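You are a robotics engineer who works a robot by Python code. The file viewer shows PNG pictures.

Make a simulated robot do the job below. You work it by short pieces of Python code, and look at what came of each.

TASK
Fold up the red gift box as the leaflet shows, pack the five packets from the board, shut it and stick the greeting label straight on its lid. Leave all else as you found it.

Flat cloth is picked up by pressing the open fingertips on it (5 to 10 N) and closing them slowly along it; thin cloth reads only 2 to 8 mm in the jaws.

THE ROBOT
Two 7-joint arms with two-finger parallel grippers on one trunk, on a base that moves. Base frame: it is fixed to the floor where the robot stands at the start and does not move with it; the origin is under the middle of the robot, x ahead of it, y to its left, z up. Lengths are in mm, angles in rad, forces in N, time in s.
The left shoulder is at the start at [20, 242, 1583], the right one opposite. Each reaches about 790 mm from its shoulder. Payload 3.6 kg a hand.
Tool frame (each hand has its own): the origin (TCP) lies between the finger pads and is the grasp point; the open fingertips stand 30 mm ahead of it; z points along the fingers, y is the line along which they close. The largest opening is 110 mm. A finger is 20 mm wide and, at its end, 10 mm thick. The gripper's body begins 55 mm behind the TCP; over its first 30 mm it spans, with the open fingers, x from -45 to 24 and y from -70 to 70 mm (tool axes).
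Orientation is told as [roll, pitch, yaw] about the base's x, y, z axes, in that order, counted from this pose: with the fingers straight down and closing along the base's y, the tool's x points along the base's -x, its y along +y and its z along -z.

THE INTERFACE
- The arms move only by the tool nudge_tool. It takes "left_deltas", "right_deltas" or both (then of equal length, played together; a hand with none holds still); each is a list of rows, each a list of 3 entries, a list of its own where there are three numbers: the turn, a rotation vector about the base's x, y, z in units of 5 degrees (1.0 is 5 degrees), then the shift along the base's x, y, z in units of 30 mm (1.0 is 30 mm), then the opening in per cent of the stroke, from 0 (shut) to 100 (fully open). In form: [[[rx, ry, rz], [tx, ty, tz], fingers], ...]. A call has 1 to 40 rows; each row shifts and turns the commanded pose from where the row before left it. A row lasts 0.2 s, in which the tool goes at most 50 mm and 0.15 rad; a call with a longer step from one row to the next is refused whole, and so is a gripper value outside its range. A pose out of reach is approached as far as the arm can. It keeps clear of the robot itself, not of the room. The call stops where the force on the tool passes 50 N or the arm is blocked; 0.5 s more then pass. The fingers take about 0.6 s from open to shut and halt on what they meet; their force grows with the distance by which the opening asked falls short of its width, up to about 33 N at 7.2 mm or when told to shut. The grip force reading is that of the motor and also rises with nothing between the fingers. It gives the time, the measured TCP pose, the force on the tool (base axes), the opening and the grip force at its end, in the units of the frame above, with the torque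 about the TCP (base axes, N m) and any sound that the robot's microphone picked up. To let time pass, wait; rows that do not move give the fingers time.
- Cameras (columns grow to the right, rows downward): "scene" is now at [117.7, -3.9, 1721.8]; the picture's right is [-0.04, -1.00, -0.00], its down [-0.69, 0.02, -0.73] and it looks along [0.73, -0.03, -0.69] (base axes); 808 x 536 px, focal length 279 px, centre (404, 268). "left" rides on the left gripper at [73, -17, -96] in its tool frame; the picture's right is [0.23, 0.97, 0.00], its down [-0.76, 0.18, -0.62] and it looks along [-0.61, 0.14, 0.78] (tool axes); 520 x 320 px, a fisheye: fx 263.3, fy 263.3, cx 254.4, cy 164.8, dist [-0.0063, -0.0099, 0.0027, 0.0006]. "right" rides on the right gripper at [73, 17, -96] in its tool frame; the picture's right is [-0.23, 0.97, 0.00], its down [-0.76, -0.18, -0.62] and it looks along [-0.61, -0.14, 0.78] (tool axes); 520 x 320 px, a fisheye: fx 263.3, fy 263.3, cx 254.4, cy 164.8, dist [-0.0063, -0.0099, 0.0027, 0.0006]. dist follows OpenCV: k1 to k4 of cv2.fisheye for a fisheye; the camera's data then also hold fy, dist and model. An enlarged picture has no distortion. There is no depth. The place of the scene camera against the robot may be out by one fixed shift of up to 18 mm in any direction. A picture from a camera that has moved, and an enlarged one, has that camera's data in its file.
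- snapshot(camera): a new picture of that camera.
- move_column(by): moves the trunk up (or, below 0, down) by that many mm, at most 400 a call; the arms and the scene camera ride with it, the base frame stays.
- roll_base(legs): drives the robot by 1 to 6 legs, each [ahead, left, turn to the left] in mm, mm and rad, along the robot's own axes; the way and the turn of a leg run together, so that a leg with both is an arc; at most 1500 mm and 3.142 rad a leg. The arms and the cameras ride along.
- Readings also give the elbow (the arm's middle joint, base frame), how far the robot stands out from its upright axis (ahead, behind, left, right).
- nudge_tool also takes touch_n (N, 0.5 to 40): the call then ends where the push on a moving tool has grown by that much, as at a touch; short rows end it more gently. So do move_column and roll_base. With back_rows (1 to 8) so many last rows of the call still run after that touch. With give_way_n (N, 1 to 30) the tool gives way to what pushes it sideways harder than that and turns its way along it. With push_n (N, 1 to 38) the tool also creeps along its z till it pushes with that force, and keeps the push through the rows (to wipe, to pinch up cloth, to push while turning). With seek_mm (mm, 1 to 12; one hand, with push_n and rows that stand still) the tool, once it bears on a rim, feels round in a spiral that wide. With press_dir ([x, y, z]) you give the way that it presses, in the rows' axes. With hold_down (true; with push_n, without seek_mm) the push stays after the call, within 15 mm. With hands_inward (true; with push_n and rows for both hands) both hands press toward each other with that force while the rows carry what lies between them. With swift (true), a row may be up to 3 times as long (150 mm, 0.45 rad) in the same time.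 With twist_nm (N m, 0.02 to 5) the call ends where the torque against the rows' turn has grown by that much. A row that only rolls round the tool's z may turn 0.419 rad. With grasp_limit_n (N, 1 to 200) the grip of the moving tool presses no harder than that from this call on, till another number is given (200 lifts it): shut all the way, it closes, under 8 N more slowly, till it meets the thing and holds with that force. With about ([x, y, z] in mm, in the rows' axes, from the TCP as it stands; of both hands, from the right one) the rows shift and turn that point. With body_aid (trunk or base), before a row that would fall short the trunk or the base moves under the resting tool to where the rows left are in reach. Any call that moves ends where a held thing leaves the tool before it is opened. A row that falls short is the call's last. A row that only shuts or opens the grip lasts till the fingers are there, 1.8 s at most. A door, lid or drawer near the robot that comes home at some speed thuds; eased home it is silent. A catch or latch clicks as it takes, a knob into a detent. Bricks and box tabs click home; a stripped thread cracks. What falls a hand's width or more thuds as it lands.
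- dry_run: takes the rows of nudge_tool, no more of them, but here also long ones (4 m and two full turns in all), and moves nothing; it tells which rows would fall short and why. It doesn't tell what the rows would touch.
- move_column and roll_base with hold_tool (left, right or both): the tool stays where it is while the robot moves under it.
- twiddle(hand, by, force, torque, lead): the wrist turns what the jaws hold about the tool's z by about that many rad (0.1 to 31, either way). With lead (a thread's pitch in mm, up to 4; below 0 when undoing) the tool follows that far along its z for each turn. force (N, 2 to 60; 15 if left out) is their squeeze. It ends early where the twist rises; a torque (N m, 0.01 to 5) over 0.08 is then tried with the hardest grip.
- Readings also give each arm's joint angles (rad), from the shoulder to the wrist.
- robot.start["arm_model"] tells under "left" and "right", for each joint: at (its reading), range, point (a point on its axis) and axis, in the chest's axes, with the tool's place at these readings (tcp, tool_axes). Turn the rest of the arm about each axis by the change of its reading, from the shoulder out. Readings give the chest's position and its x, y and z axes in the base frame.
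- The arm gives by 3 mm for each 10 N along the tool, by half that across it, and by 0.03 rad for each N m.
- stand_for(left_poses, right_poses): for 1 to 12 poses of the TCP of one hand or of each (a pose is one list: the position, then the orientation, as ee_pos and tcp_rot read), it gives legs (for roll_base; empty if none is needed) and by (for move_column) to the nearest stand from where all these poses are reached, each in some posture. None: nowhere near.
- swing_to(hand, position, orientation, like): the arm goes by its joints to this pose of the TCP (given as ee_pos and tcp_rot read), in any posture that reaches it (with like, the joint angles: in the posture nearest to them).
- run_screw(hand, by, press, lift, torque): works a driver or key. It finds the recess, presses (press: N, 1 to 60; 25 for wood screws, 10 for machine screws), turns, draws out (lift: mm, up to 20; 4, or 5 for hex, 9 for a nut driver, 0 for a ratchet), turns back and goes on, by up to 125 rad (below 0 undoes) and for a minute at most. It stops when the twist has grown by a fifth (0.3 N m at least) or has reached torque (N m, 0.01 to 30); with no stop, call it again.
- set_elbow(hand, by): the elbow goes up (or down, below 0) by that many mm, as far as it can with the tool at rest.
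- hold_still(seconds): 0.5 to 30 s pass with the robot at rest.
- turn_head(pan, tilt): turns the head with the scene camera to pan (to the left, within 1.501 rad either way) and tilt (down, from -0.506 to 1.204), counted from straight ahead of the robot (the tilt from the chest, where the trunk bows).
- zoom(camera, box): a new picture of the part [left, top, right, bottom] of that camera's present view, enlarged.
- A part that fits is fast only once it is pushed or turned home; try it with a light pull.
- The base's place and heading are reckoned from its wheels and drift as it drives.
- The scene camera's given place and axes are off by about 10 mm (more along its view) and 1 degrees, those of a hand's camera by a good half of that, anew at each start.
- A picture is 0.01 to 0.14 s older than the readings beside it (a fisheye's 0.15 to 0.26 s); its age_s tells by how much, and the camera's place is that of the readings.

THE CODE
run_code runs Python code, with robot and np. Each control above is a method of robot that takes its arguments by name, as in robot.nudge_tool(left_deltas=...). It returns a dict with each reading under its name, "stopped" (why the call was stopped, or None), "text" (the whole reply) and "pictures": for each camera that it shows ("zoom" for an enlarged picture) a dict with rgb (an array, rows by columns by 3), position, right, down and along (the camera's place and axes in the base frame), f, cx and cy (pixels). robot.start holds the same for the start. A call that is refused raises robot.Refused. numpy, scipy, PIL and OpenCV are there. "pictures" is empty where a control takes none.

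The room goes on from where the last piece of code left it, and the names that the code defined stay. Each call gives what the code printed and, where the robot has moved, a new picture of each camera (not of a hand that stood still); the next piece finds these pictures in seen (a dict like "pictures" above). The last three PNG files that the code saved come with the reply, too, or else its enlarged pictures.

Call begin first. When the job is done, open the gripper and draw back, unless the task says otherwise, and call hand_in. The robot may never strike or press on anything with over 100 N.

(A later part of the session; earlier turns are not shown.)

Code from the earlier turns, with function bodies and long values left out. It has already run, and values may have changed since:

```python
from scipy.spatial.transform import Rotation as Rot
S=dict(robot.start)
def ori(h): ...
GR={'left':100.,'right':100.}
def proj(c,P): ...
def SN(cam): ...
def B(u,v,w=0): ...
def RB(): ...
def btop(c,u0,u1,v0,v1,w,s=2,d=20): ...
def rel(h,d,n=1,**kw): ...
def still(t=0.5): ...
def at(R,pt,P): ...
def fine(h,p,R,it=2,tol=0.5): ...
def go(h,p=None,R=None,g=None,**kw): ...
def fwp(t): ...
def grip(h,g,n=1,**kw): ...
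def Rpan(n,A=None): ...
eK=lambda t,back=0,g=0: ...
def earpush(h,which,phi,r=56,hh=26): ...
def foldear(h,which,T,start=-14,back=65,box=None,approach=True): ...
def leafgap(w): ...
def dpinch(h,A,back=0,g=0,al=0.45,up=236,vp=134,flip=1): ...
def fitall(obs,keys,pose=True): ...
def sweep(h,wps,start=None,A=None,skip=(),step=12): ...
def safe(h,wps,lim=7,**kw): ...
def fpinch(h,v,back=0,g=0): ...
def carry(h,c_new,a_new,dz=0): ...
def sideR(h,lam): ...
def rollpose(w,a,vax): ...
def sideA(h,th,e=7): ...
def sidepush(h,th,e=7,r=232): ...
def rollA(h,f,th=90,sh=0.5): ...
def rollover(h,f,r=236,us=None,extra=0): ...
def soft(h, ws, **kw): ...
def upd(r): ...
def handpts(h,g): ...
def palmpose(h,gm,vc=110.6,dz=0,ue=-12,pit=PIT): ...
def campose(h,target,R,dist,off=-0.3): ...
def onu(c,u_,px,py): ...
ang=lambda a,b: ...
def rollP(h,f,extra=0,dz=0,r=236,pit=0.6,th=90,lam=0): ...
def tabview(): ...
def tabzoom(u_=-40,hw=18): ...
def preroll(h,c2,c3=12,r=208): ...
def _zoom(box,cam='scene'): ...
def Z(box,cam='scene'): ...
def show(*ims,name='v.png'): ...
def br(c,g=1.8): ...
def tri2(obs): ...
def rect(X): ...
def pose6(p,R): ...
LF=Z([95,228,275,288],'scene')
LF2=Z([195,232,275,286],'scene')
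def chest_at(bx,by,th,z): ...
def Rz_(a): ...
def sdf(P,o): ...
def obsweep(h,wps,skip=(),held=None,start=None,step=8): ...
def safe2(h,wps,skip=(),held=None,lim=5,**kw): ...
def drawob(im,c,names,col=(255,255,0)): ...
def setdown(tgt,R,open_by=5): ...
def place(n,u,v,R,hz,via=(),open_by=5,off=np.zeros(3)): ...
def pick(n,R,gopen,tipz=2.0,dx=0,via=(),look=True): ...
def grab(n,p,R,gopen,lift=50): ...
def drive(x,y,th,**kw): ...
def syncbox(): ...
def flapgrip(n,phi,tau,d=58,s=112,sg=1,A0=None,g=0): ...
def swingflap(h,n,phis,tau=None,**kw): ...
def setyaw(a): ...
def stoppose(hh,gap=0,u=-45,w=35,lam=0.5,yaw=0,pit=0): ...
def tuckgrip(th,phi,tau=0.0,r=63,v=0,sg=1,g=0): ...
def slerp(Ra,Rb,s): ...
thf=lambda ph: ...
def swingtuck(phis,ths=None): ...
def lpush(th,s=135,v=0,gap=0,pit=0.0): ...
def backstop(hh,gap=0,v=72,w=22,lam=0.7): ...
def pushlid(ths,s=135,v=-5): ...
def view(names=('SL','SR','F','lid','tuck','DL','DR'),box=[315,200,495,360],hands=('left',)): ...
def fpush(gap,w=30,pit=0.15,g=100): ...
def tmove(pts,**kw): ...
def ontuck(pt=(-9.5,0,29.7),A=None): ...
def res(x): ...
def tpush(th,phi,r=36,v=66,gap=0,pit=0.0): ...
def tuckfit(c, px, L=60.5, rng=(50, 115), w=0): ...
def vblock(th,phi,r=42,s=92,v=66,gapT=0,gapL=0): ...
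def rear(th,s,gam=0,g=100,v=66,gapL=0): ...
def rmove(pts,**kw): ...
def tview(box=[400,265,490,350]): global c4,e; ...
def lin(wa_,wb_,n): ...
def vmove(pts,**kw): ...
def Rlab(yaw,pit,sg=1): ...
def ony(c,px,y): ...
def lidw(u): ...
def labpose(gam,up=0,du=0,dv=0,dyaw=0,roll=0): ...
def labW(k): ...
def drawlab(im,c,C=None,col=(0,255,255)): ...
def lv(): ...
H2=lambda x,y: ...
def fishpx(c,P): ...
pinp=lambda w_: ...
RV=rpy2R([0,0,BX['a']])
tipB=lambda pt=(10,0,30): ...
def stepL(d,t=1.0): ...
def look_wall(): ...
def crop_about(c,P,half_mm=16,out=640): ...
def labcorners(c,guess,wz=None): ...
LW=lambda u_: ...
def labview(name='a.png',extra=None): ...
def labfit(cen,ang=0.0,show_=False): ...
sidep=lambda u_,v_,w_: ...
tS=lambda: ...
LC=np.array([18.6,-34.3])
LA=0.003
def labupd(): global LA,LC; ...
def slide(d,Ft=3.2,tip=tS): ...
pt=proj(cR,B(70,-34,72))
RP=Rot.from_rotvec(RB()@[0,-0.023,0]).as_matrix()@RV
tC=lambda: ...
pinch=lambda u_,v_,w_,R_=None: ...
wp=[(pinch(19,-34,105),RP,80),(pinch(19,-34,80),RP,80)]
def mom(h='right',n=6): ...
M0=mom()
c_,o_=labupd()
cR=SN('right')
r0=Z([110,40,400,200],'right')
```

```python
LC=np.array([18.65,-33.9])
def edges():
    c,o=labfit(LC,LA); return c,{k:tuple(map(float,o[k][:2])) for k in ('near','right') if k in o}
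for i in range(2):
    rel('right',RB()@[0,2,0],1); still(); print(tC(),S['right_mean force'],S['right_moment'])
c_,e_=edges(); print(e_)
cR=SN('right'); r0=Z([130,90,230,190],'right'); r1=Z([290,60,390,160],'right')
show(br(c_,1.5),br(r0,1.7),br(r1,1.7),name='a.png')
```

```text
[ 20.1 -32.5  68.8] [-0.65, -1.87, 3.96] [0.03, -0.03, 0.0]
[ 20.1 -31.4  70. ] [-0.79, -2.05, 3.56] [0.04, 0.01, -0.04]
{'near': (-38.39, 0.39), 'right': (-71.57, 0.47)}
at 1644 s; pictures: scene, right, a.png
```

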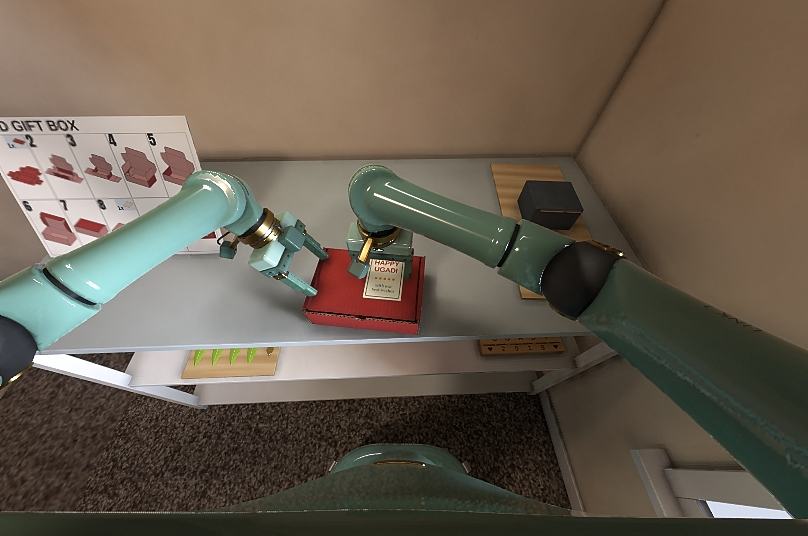

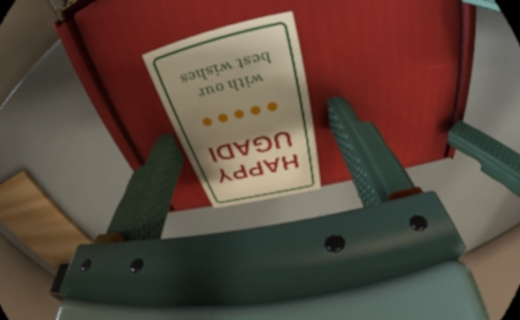

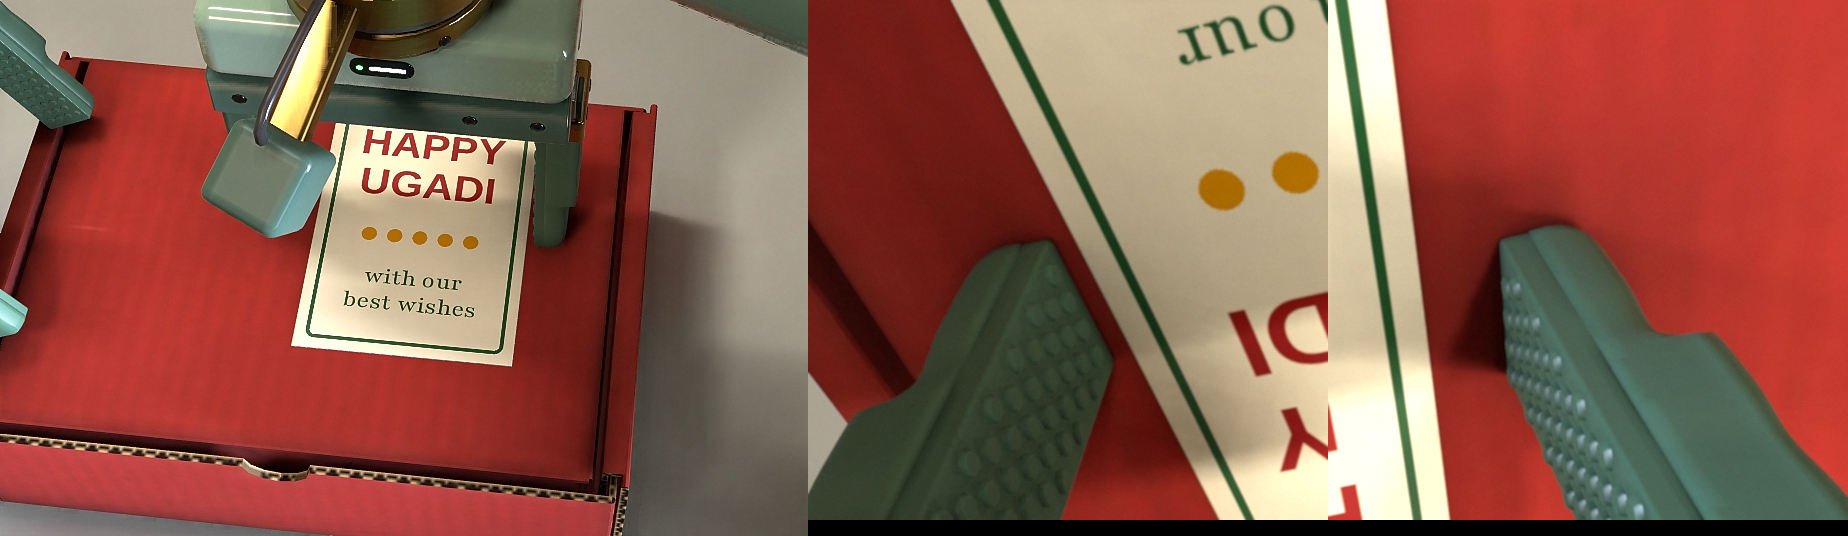

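```python
def pads(name='a.png'):
    c_,e_=edges(); cR=SN('right'); r0=Z([140,90,240,190],'right'); r1=Z([280,60,380,160],'right')
    show(br(c_,1.5),br(r0,1.7),br(r1,1.7),name=name); return e_
for mm in (84,80.0):
    grip('right',mm/1.1,3,grasp_limit_n=6); still()
    c_,e_=edges(); print(mm,S['right_opening'],S['right_grip_force'],tC(),S['right_mean force'],S['right_moment'],e_)
pads()
```

```text
84 84.1 0.1 [ 20.1 -30.8  70. ] [0.14, -0.51, 3.73] [0.01, 0.04, -0.04] {'near': (-38.36, 0.39), 'right': (-70.68, 2.29)}
80.0 82.2 2.7 [ 20.2 -31.4  70. ] [-0.91, -2.85, 3.95] [0.02, -0.04, 0.02] {'near': (-38.32, 0.33), 'right': (-71.12, 1.03)}
at 1647 s; pictures: scene, right, a.png
```

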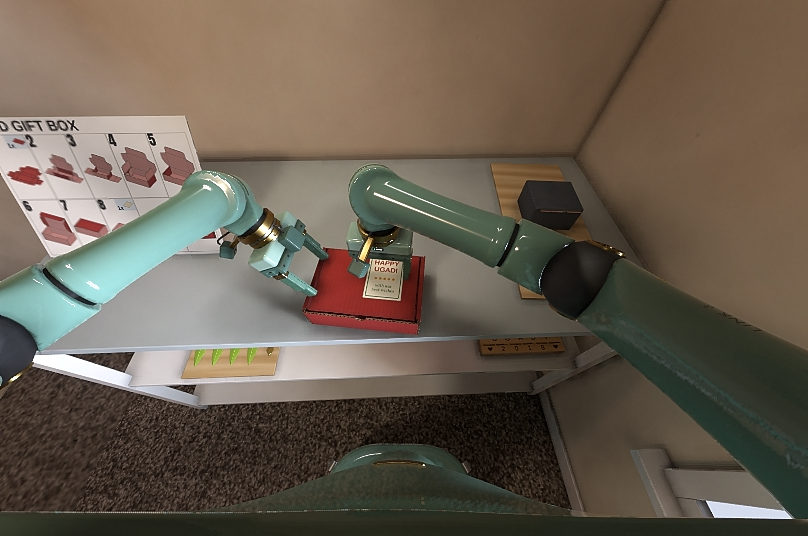

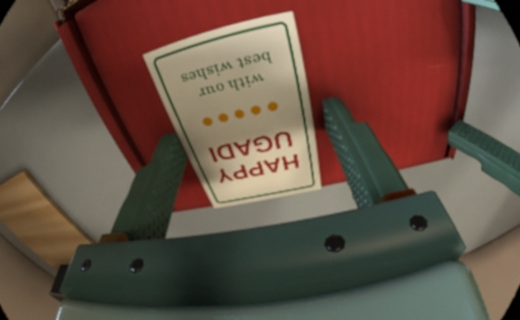

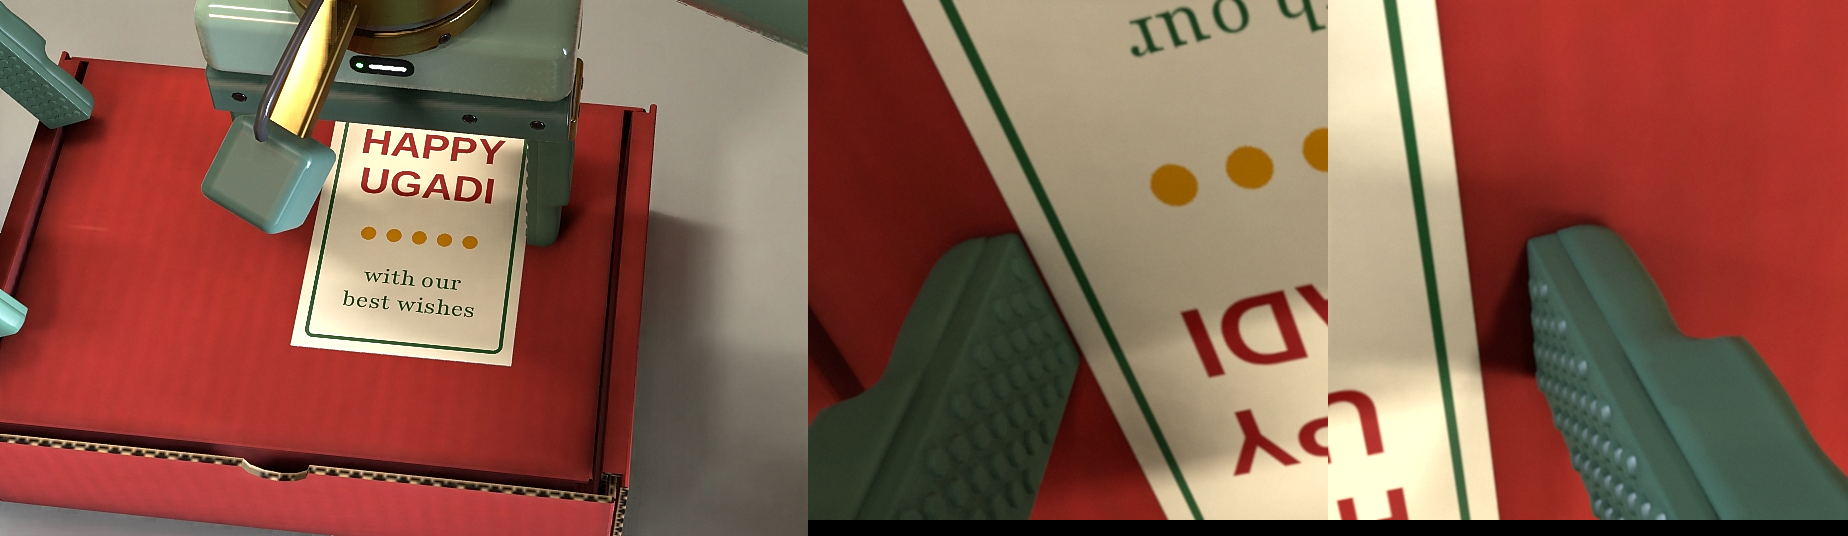

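```python
grip('right',88/1.1,3); still()
rel('right',RB()@[0,-3.2,0],2); still(); print(tC(),S['right_mean force'],S['right_moment'])
for i in range(4):
    if S['right_mean force'][2]>5: break
    rel('right',[0,0,-0.6],1); still(); print(tC(),S['right_mean force'],S['right_moment'])
for mm in (82,78,74):
    grip('right',mm/1.1,3,grasp_limit_n=10); still()
    print(mm,S['right_opening'],S['right_grip_force'],tC(),S['right_mean force'],S['right_moment'])
print(pads(),S['left_mean force'])
```

```text
[ 19.4 -32.8  70. ] [0.04, 1.52, 2.78] [-0.01, -0.03, 0.01]
[ 19.4 -32.9  69.9] [0.37, 2.81, 4.79] [-0.06, -0.03, 0.01]
[ 19.4 -32.9  69.9] [0.44, 2.4, 4.7] [-0.04, -0.02, -0.01]
[ 19.4 -32.9  69.9] [-0.53, 1.56, 7.16] [-0.01, -0.06, 0.03]
82 82.8 0.8 [ 19.8 -32.3  70. ] [-0.09, 0.81, 7.62] [-0.05, 0.0, -0.03]
78 79.2 1.3 [ 19.9 -32.7  70. ] [-0.2, -0.9, 7.81] [-0.02, 0.04, 0.01]
74 75.5 5.0 [ 19.8 -32.6  70. ] [-0.74, -0.89, 7.91] [-0.05, 0.05, 0.01]
{'near': (-39.07, -0.29), 'right': (-70.59, -0.27)} [1.13, 0.19, 9.26]
at 1657 s; pictures: scene, right, a.png
```

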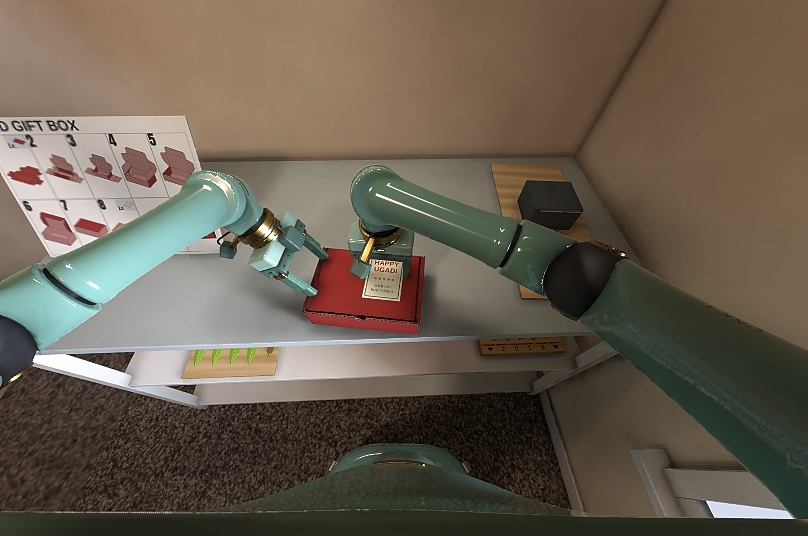

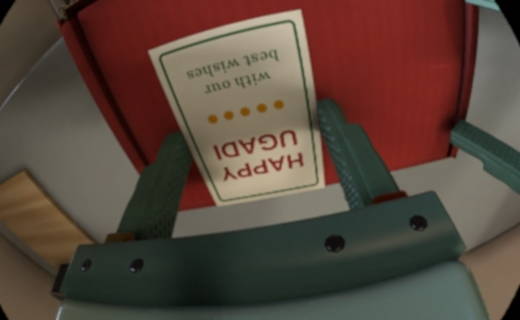

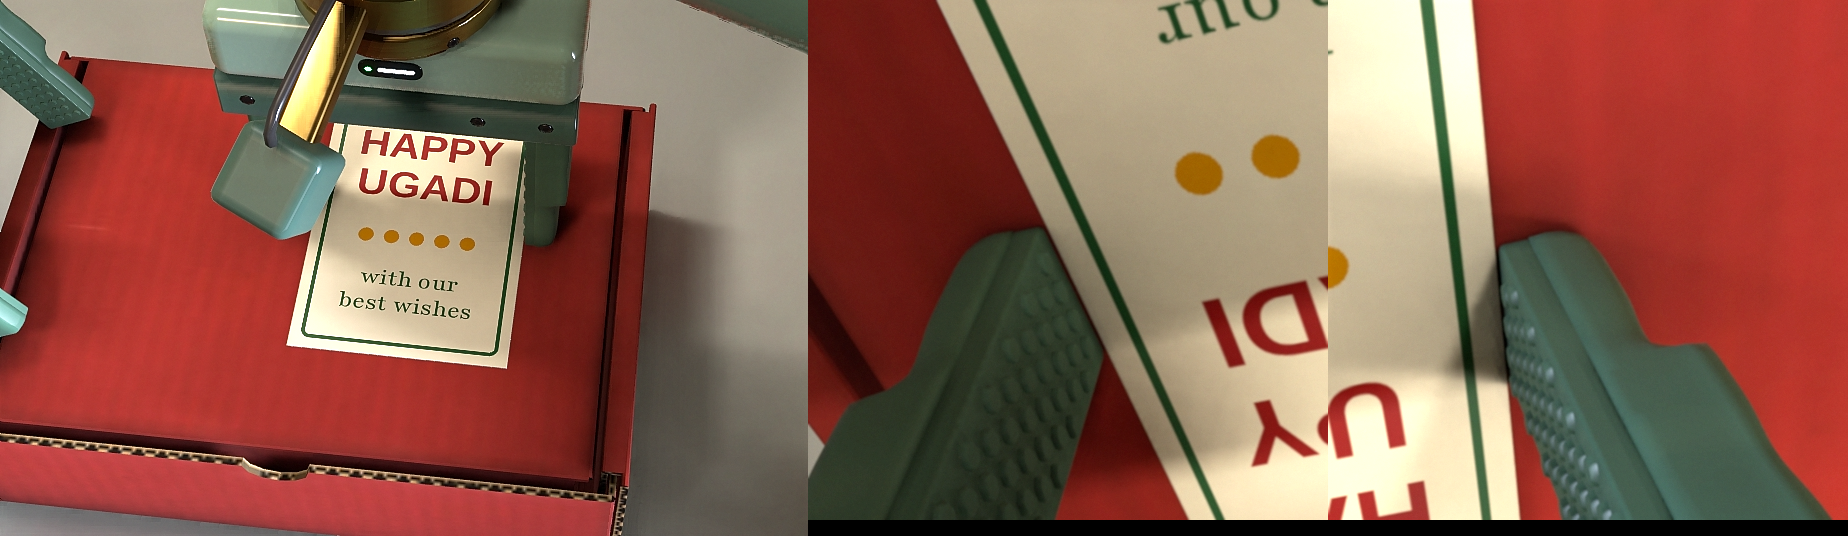

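```python
for i in range(6):
    rel('right',[0,0,0.8],1); still(); c_,e_=edges()
    print(S['right_opening'],S['right_grip_force'],tC(),S['right_mean force'],e_)
    if S['right_mean force'][2]<1.5: break
print(pads())
```

```text
75.5 5.1 [ 19.8 -32.6  70. ] [-0.52, -0.41, 5.99] {'near': (-39.0, -0.3), 'right': (-70.17, 0.5)}
75.5 4.8 [ 19.8 -32.6  70.1] [-0.27, -0.06, 3.3] {'near': (-39.0, -0.28), 'right': (-70.13, 0.46)}
75.5 4.4 [ 19.8 -32.6  70.1] [-0.07, 0.11, 3.22] {'near': (-39.01, -0.26), 'right': (-70.14, 0.48)}
75.5 4.2 [ 19.8 -32.7  70.1] [0.06, 0.24, 0.87] {'near': (-39.03, -0.3), 'right': (-70.11, 0.47)}
{'near': (-39.03, -0.3), 'right': (-70.11, 0.47)}
at 1661 s; pictures: scene, a.png
```

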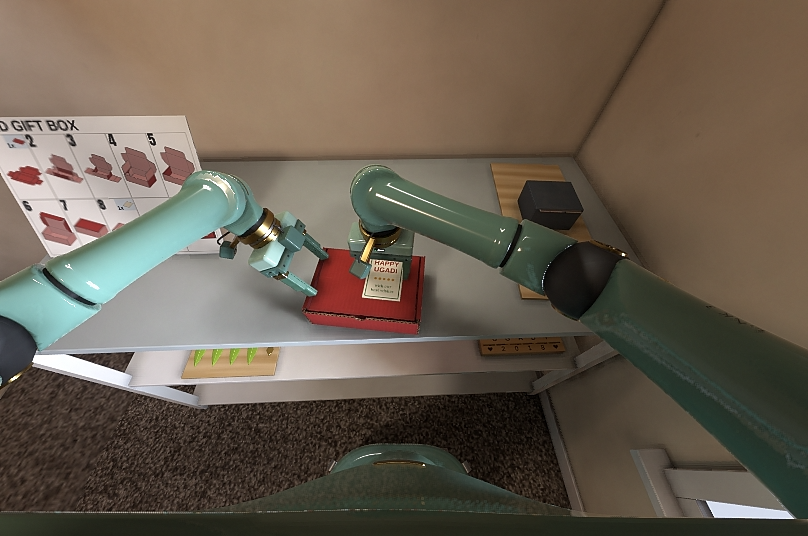

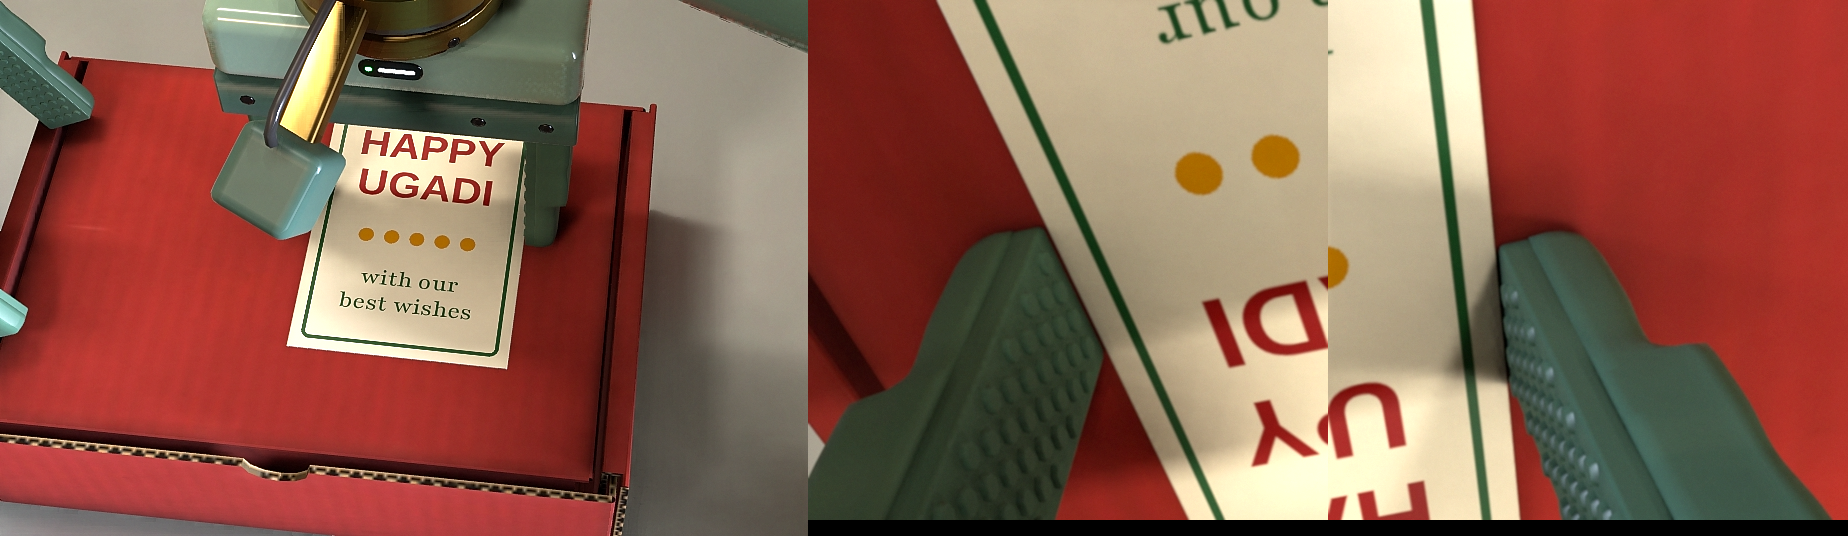

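```python
rel('right',[0,0,1.5],1); still(); print(tC(),S['right_opening'],S['right_grip_force'],S['right_mean force'])
rel('right',RB()@[-4,2.9,0],2,touch_n=4); still(); print(tC(),S['right_opening'],S['right_grip_force'],S['right_mean force'])
LC=np.array([tC()[0]-1.8,tC()[1]]); LA=-0.005
print(pads())
```

```text
[ 19.5 -33.5  71.6] 75.5 5.1 [0.12, -0.03, -0.02]
[ 15.  -30.7  71. ] 75.5 5.7 [-0.06, -0.17, 0.26]
{'near': (-42.93, -0.29), 'right': (-67.74, -0.2)}
at 1663 s; pictures: scene, right, a.png
```

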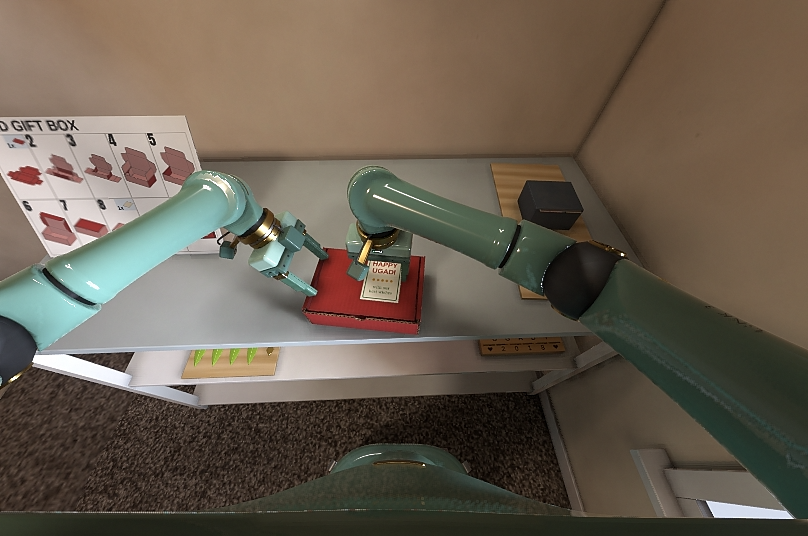

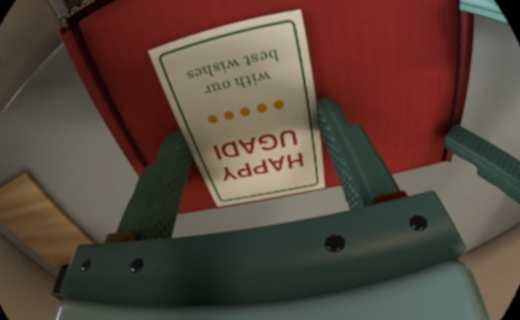

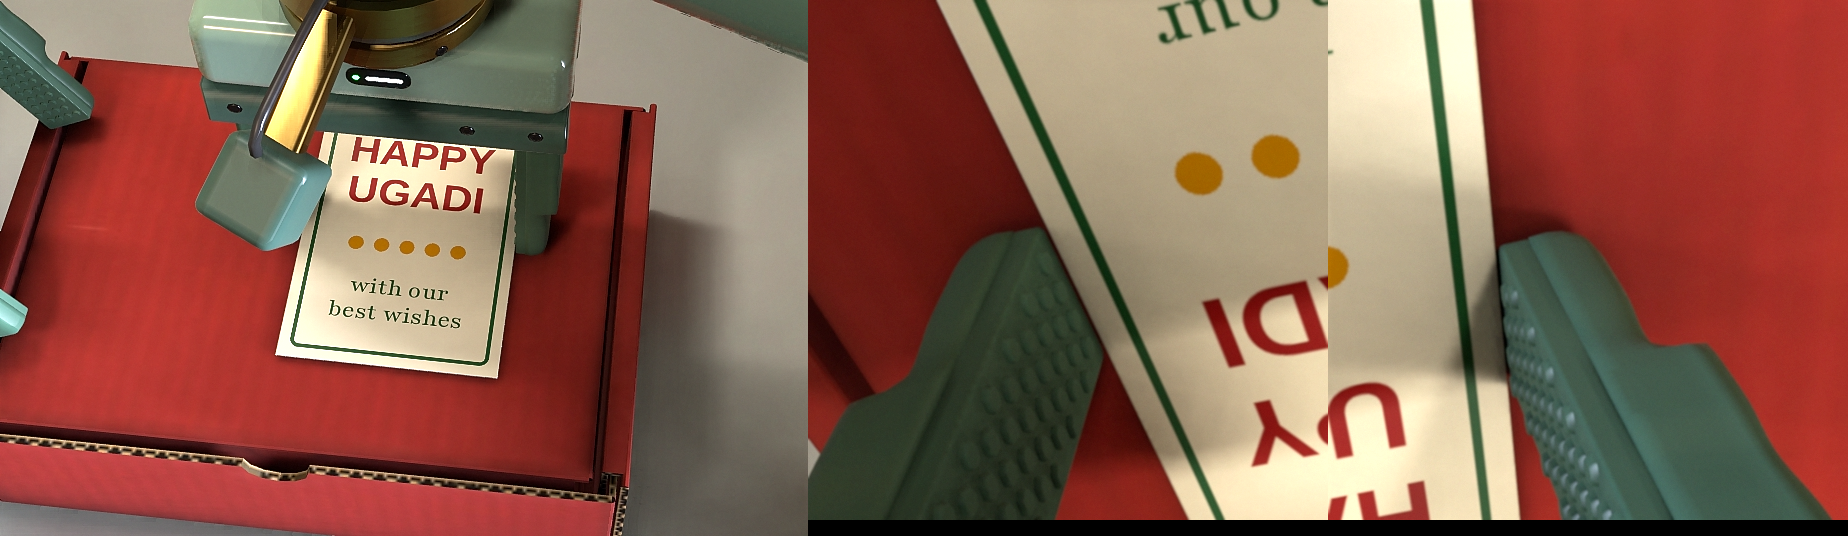

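```python
def carry(d,dyaw=0,n=5):
    global LC
    rows=[[[0,0,float(np.degrees(dyaw)/5/n)],list(map(float,RB()@np.array(d)/n/30)),float(GR['right'])]]*n
    r=upd(robot.nudge_tool(right_deltas=rows,touch_n=4)); 
    if r['stopped']: print(r['stopped'][:100])
    still(); LC=np.array([tC()[0]-1.3,tC()[1]+0.4]); c,o=labfit(LC,LA)
    print(tC(),S['right_opening'],S['right_grip_force'],S['right_mean force'],{k:tuple(map(float,v)) for k,v in o.items()})
    return c,o
c_,o_=carry([-14.6,10.3,0.2],np.radians(0.27))
pads()
```

```text
[  1.5 -19.4  70.6] 75.5 5.2 [0.04, 0.1, -0.08] {'near': (-57.06, -0.33, 23.0), 'right': (-57.56, -0.26, 11.0), 'far': (57.38, -2.65, 7.0), 'left': (18.33, -0.28, 16.0)}
at 1665 s; pictures: scene, right, a.png
```

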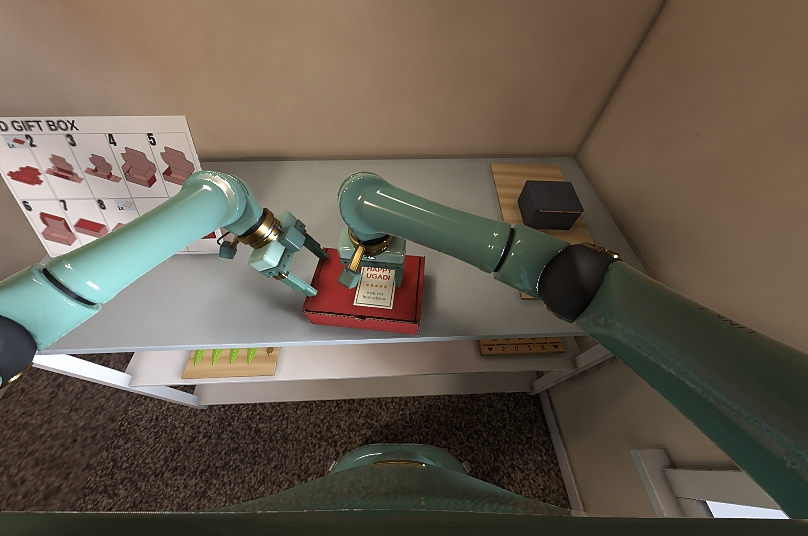

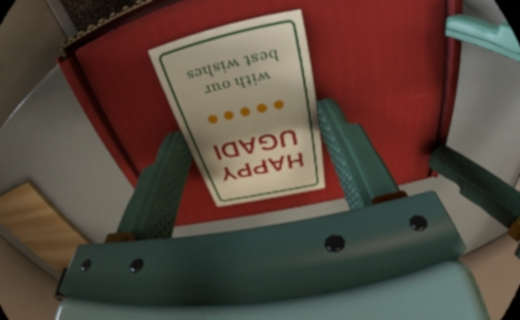

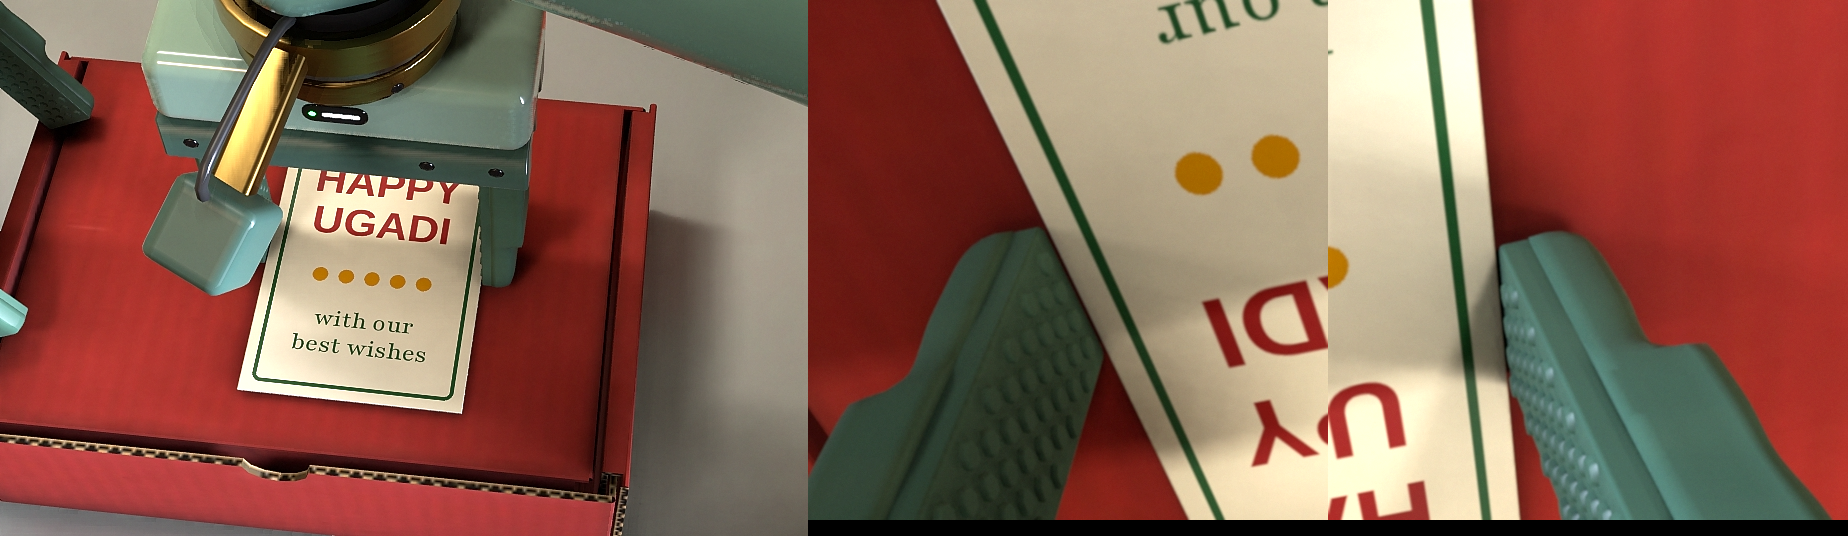

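```python
c_,o_=carry([0.2,0,0],np.radians(0.25),1)
for i in range(5):
    rel('right',[0,0,-0.6],1); still(); print(tC(),S['right_mean force'])
    if S['right_mean force'][2]>0.8: break
c_,o_=labfit(LC,LA); print({k:tuple(map(float,v)) for k,v in o_.items()})
grip('right',80/1.1,2); grip('right',88/1.1,2); rel('right',[0,0,25],3); still()
LC=np.array([-0.5,-19.6]); LA=0
c_,o_=labfit(LC,LA); print({k:tuple(map(float,v)) for k,v in o_.items()})
show(br(c_,1.4),name='a.png')
```

```text
[  1.5 -19.5  70.4] 75.5 5.7 [-0.23, 0.0, 0.05] {'near': (-57.15, 0.17, 23.0), 'right': (-57.65, 0.29, 11.0), 'far': (56.47, -4.34, 6.0), 'left': (18.2, 0.23, 15.0)}
[  1.5 -19.5  70.4] [-0.09, 0.03, 0.25]
[  0.9 -19.9  70. ] [-0.04, -0.04, 0.2]
[  1.  -19.9  70. ] [-0.17, 0.22, 0.19]
[  1.6 -21.1  68.7] [0.92, -0.26, 1.24]
{'near': (-56.94, 0.2, 23.0), 'right': (-57.9, 0.18, 11.0), 'far': (57.89, -0.46, 6.0), 'left': (17.7, 0.24, 15.0)}
{'near': (-56.94, 0.18, 23.0), 'right': (-57.81, 0.23, 22.0), 'far': (53.9, 0.31, 23.0), 'left': (17.78, 0.25, 23.0)}
at 1672 s; pictures: scene, right, a.png
```

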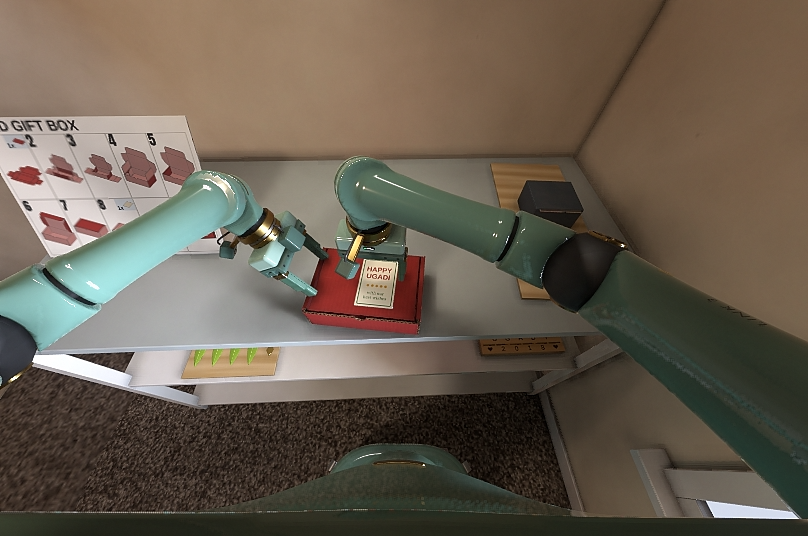

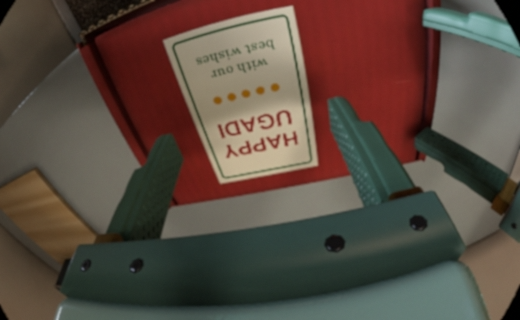

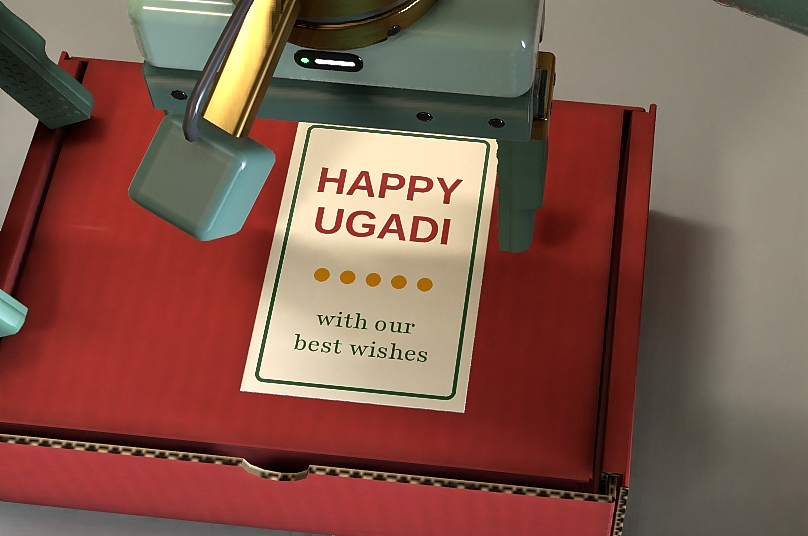

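```python
grip('right',0,3,grasp_limit_n=12)
def pressat(u_,v_,F=12,hold=2,g=None,up=12):
    go('right',pinch(u_,v_,70+u_*0.023+8),RP,g); still()
    rel('right',[0,0,-5],3); still()
    for i in range(16):
        f=S['right_mean force'][2]
        if f>F-1: break
        rel('right',[0,0,-(1.0 if f<1 else min(1.5,max(0.5,(F-f)*0.3)))],1); still()
    still(hold); out=(tC(),S['right_mean force'],S['left_mean force'])
    c,o=labfit(LC,LA); print(out,{k:tuple(map(float,o[k][:2])) for k in ('near','right') if k in o})
    rel('right',[0,0,up],3)
    return c
c_=pressat(0,-20)
show(br(c_,1.4),name='a.png')
```

```text
(array([  2.1, -19.7,  69.8]), [-1.5, -2.23, 12.22], [1.88, 0.15, 8.82]) {'near': (-57.0, 0.23), 'right': (-57.74, 0.22)}
at 1692 s; pictures: scene, right, a.png
```

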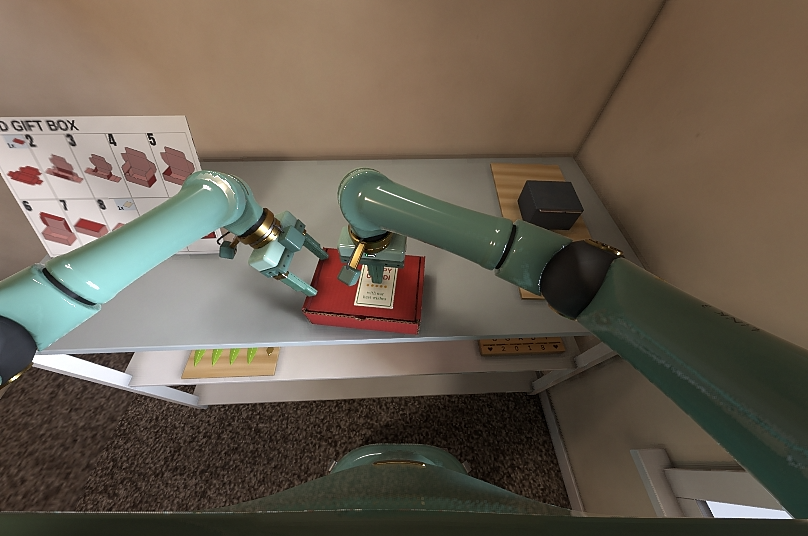

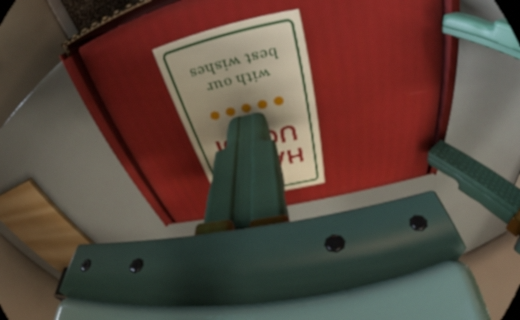

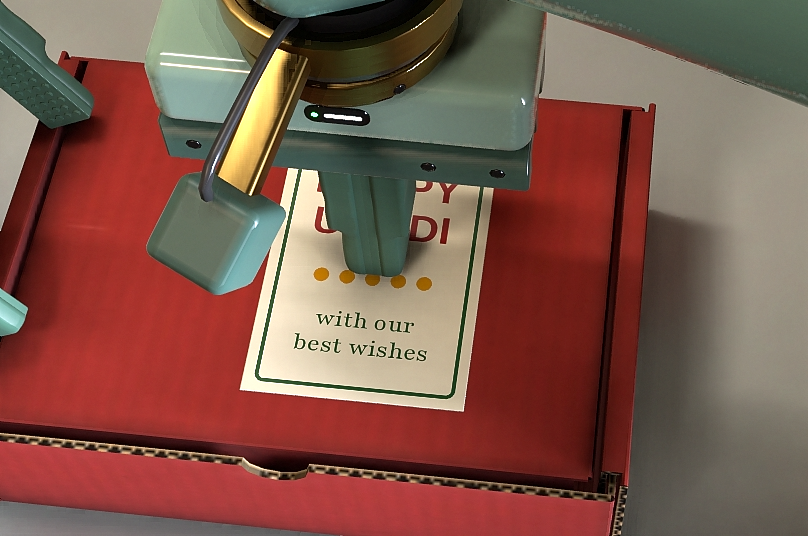

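```python
for u_ in (42,0,-42):
    c_=pressat(u_,-20,F=14,hold=1.5,g=46/1.1)
show(br(c_,1.4),name='a.png')
print(S['right_elbow'],S['right_joint angles'])
```

```text
(array([ 40. , -18.6,  70.9]), [-1.94, -3.19, 14.16], [2.23, 0.26, 8.02]) {'near': (-56.76, 0.33), 'right': (-57.68, 0.28)}
(array([  0.2, -21.5,  70.7]), [-1.79, -2.83, 14.74], [2.15, 0.48, 8.53]) {'near': (-56.91, 0.23), 'right': (-57.66, 0.28)}
(array([-41.3, -19.7,  67.3]), [-1.73, -3.07, 14.9], [1.94, 0.47, 8.51]) {'near': (-57.08, 0.13), 'right': (-57.59, 0.27)}
[425.5, -306.6, 1052.8] [1.091, 0.021, -1.344, 1.478, 1.639, -2.084, 2.152]
at 1732 s; pictures: scene, right, a.png
```

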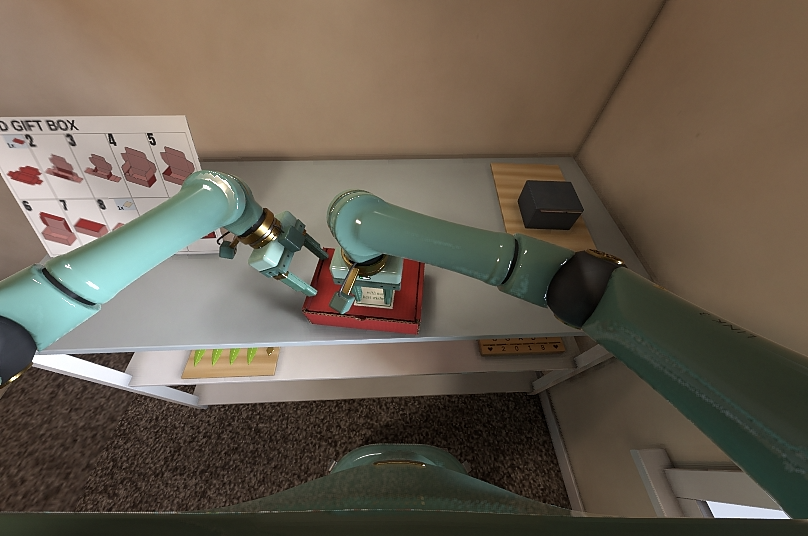

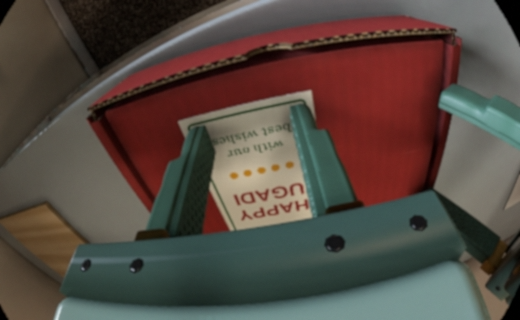

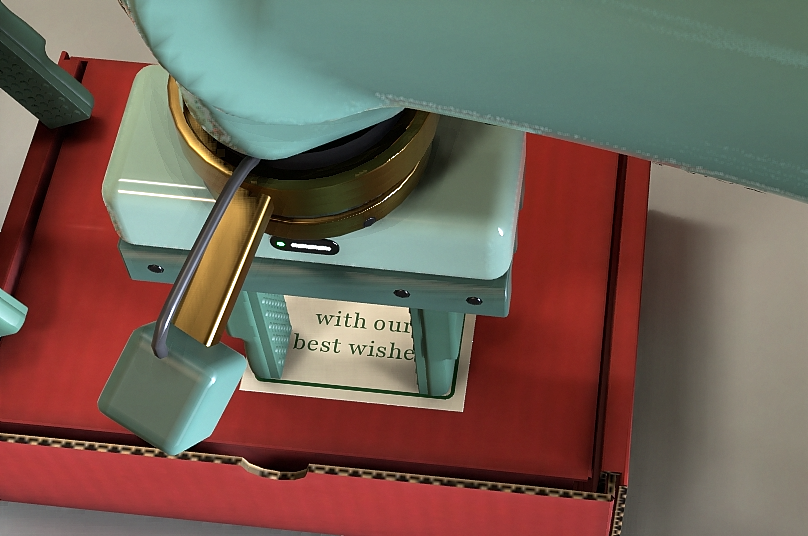

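```python
go('right',pinch(0,-20,82),RP,88/1.1); fine('right',pinch(0,-20,78),RP); print(tC(),S['right_opening'])
rel('right',[0,0,-6],3); still()
for i in range(12):
    if S['right_mean force'][2]>5: break
    rel('right',[0,0,-0.8],1); still()
print(tC(),S['right_mean force'],S['right_moment'])
print(pads())
```

```text
[ -0.7 -17.8  77.8] 87.8
[ -0.8 -18.4  69.3] [-0.59, -0.68, 5.25] [-0.05, -0.06, -0.01]
{'near': (-56.92, 0.2), 'right': (-57.64, 0.24)}
at 1740 s; pictures: scene, right, a.png
```

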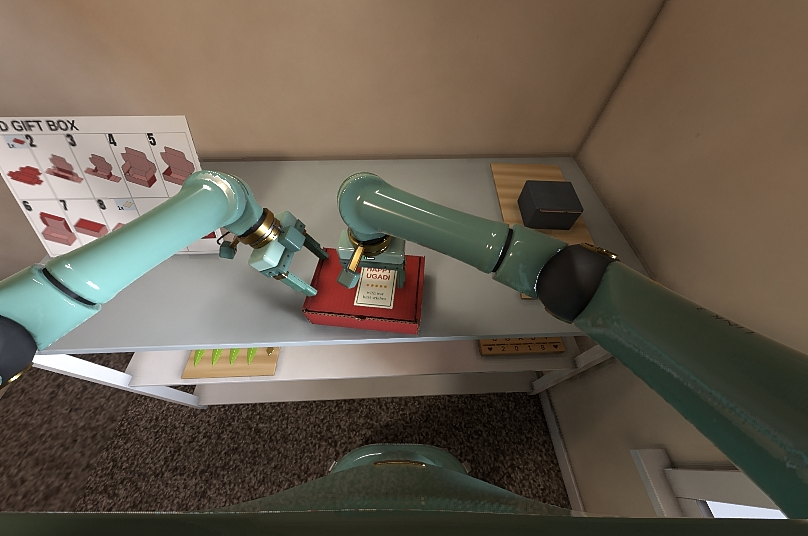

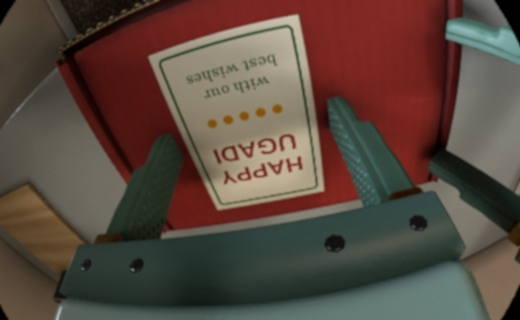

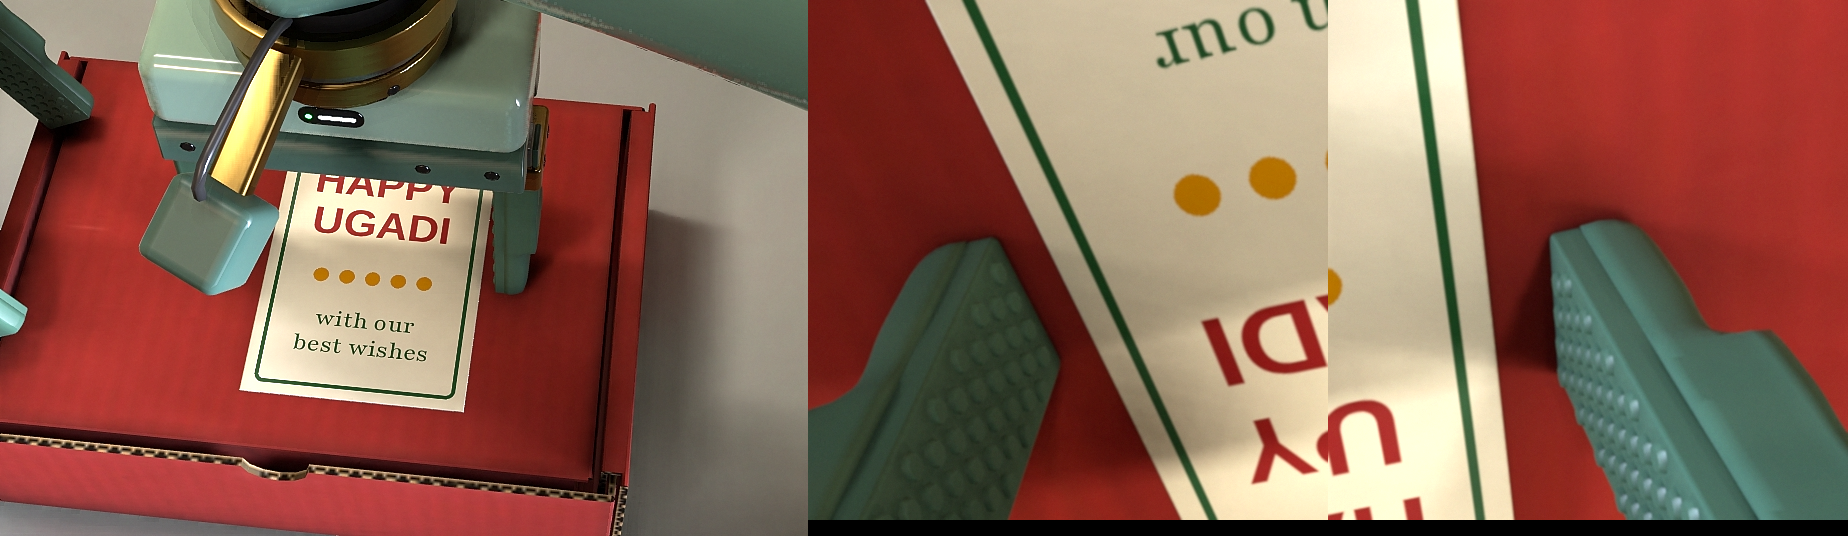

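```python
def edges():
    c,o=labfit(LC,LA); return c,{k:tuple(map(float,o[k][:2])) for k in ('near','left') if k in o}
for mm in (82,78,74):
    grip('right',mm/1.1,3,grasp_limit_n=10); still(); c_,e_=edges()
    print(mm,S['right_opening'],S['right_grip_force'],tC(),S['right_mean force'],S['right_moment'],e_)
    if abs(S['right_mean force'][1])>4: break
print(pads(),S['left_mean force'])
```

```text
82 81.9 1.5 [ -0.8 -18.3  69.2] [-0.36, -0.95, 5.45] [-0.02, -0.01, -0.01] {'near': (-56.94, 0.2), 'left': (17.91, 0.25)}
78 82.2 0.1 [ -1.  -18.2  69.2] [-0.66, -0.6, 5.65] [-0.01, -0.06, 0.0] {'near': (-56.91, 0.21), 'left': (18.01, 0.27)}
74 75.5 8.4 [ -0.8 -19.6  68.9] [-1.31, -3.68, 6.16] [-0.04, -0.01, 0.02] {'near': (-56.87, 0.18), 'left': (18.19, 0.2)}
{'near': (-56.87, 0.19), 'left': (18.19, 0.2)} [1.08, 0.27, 9.14]
at 1745 s; pictures: scene, right, a.png
```

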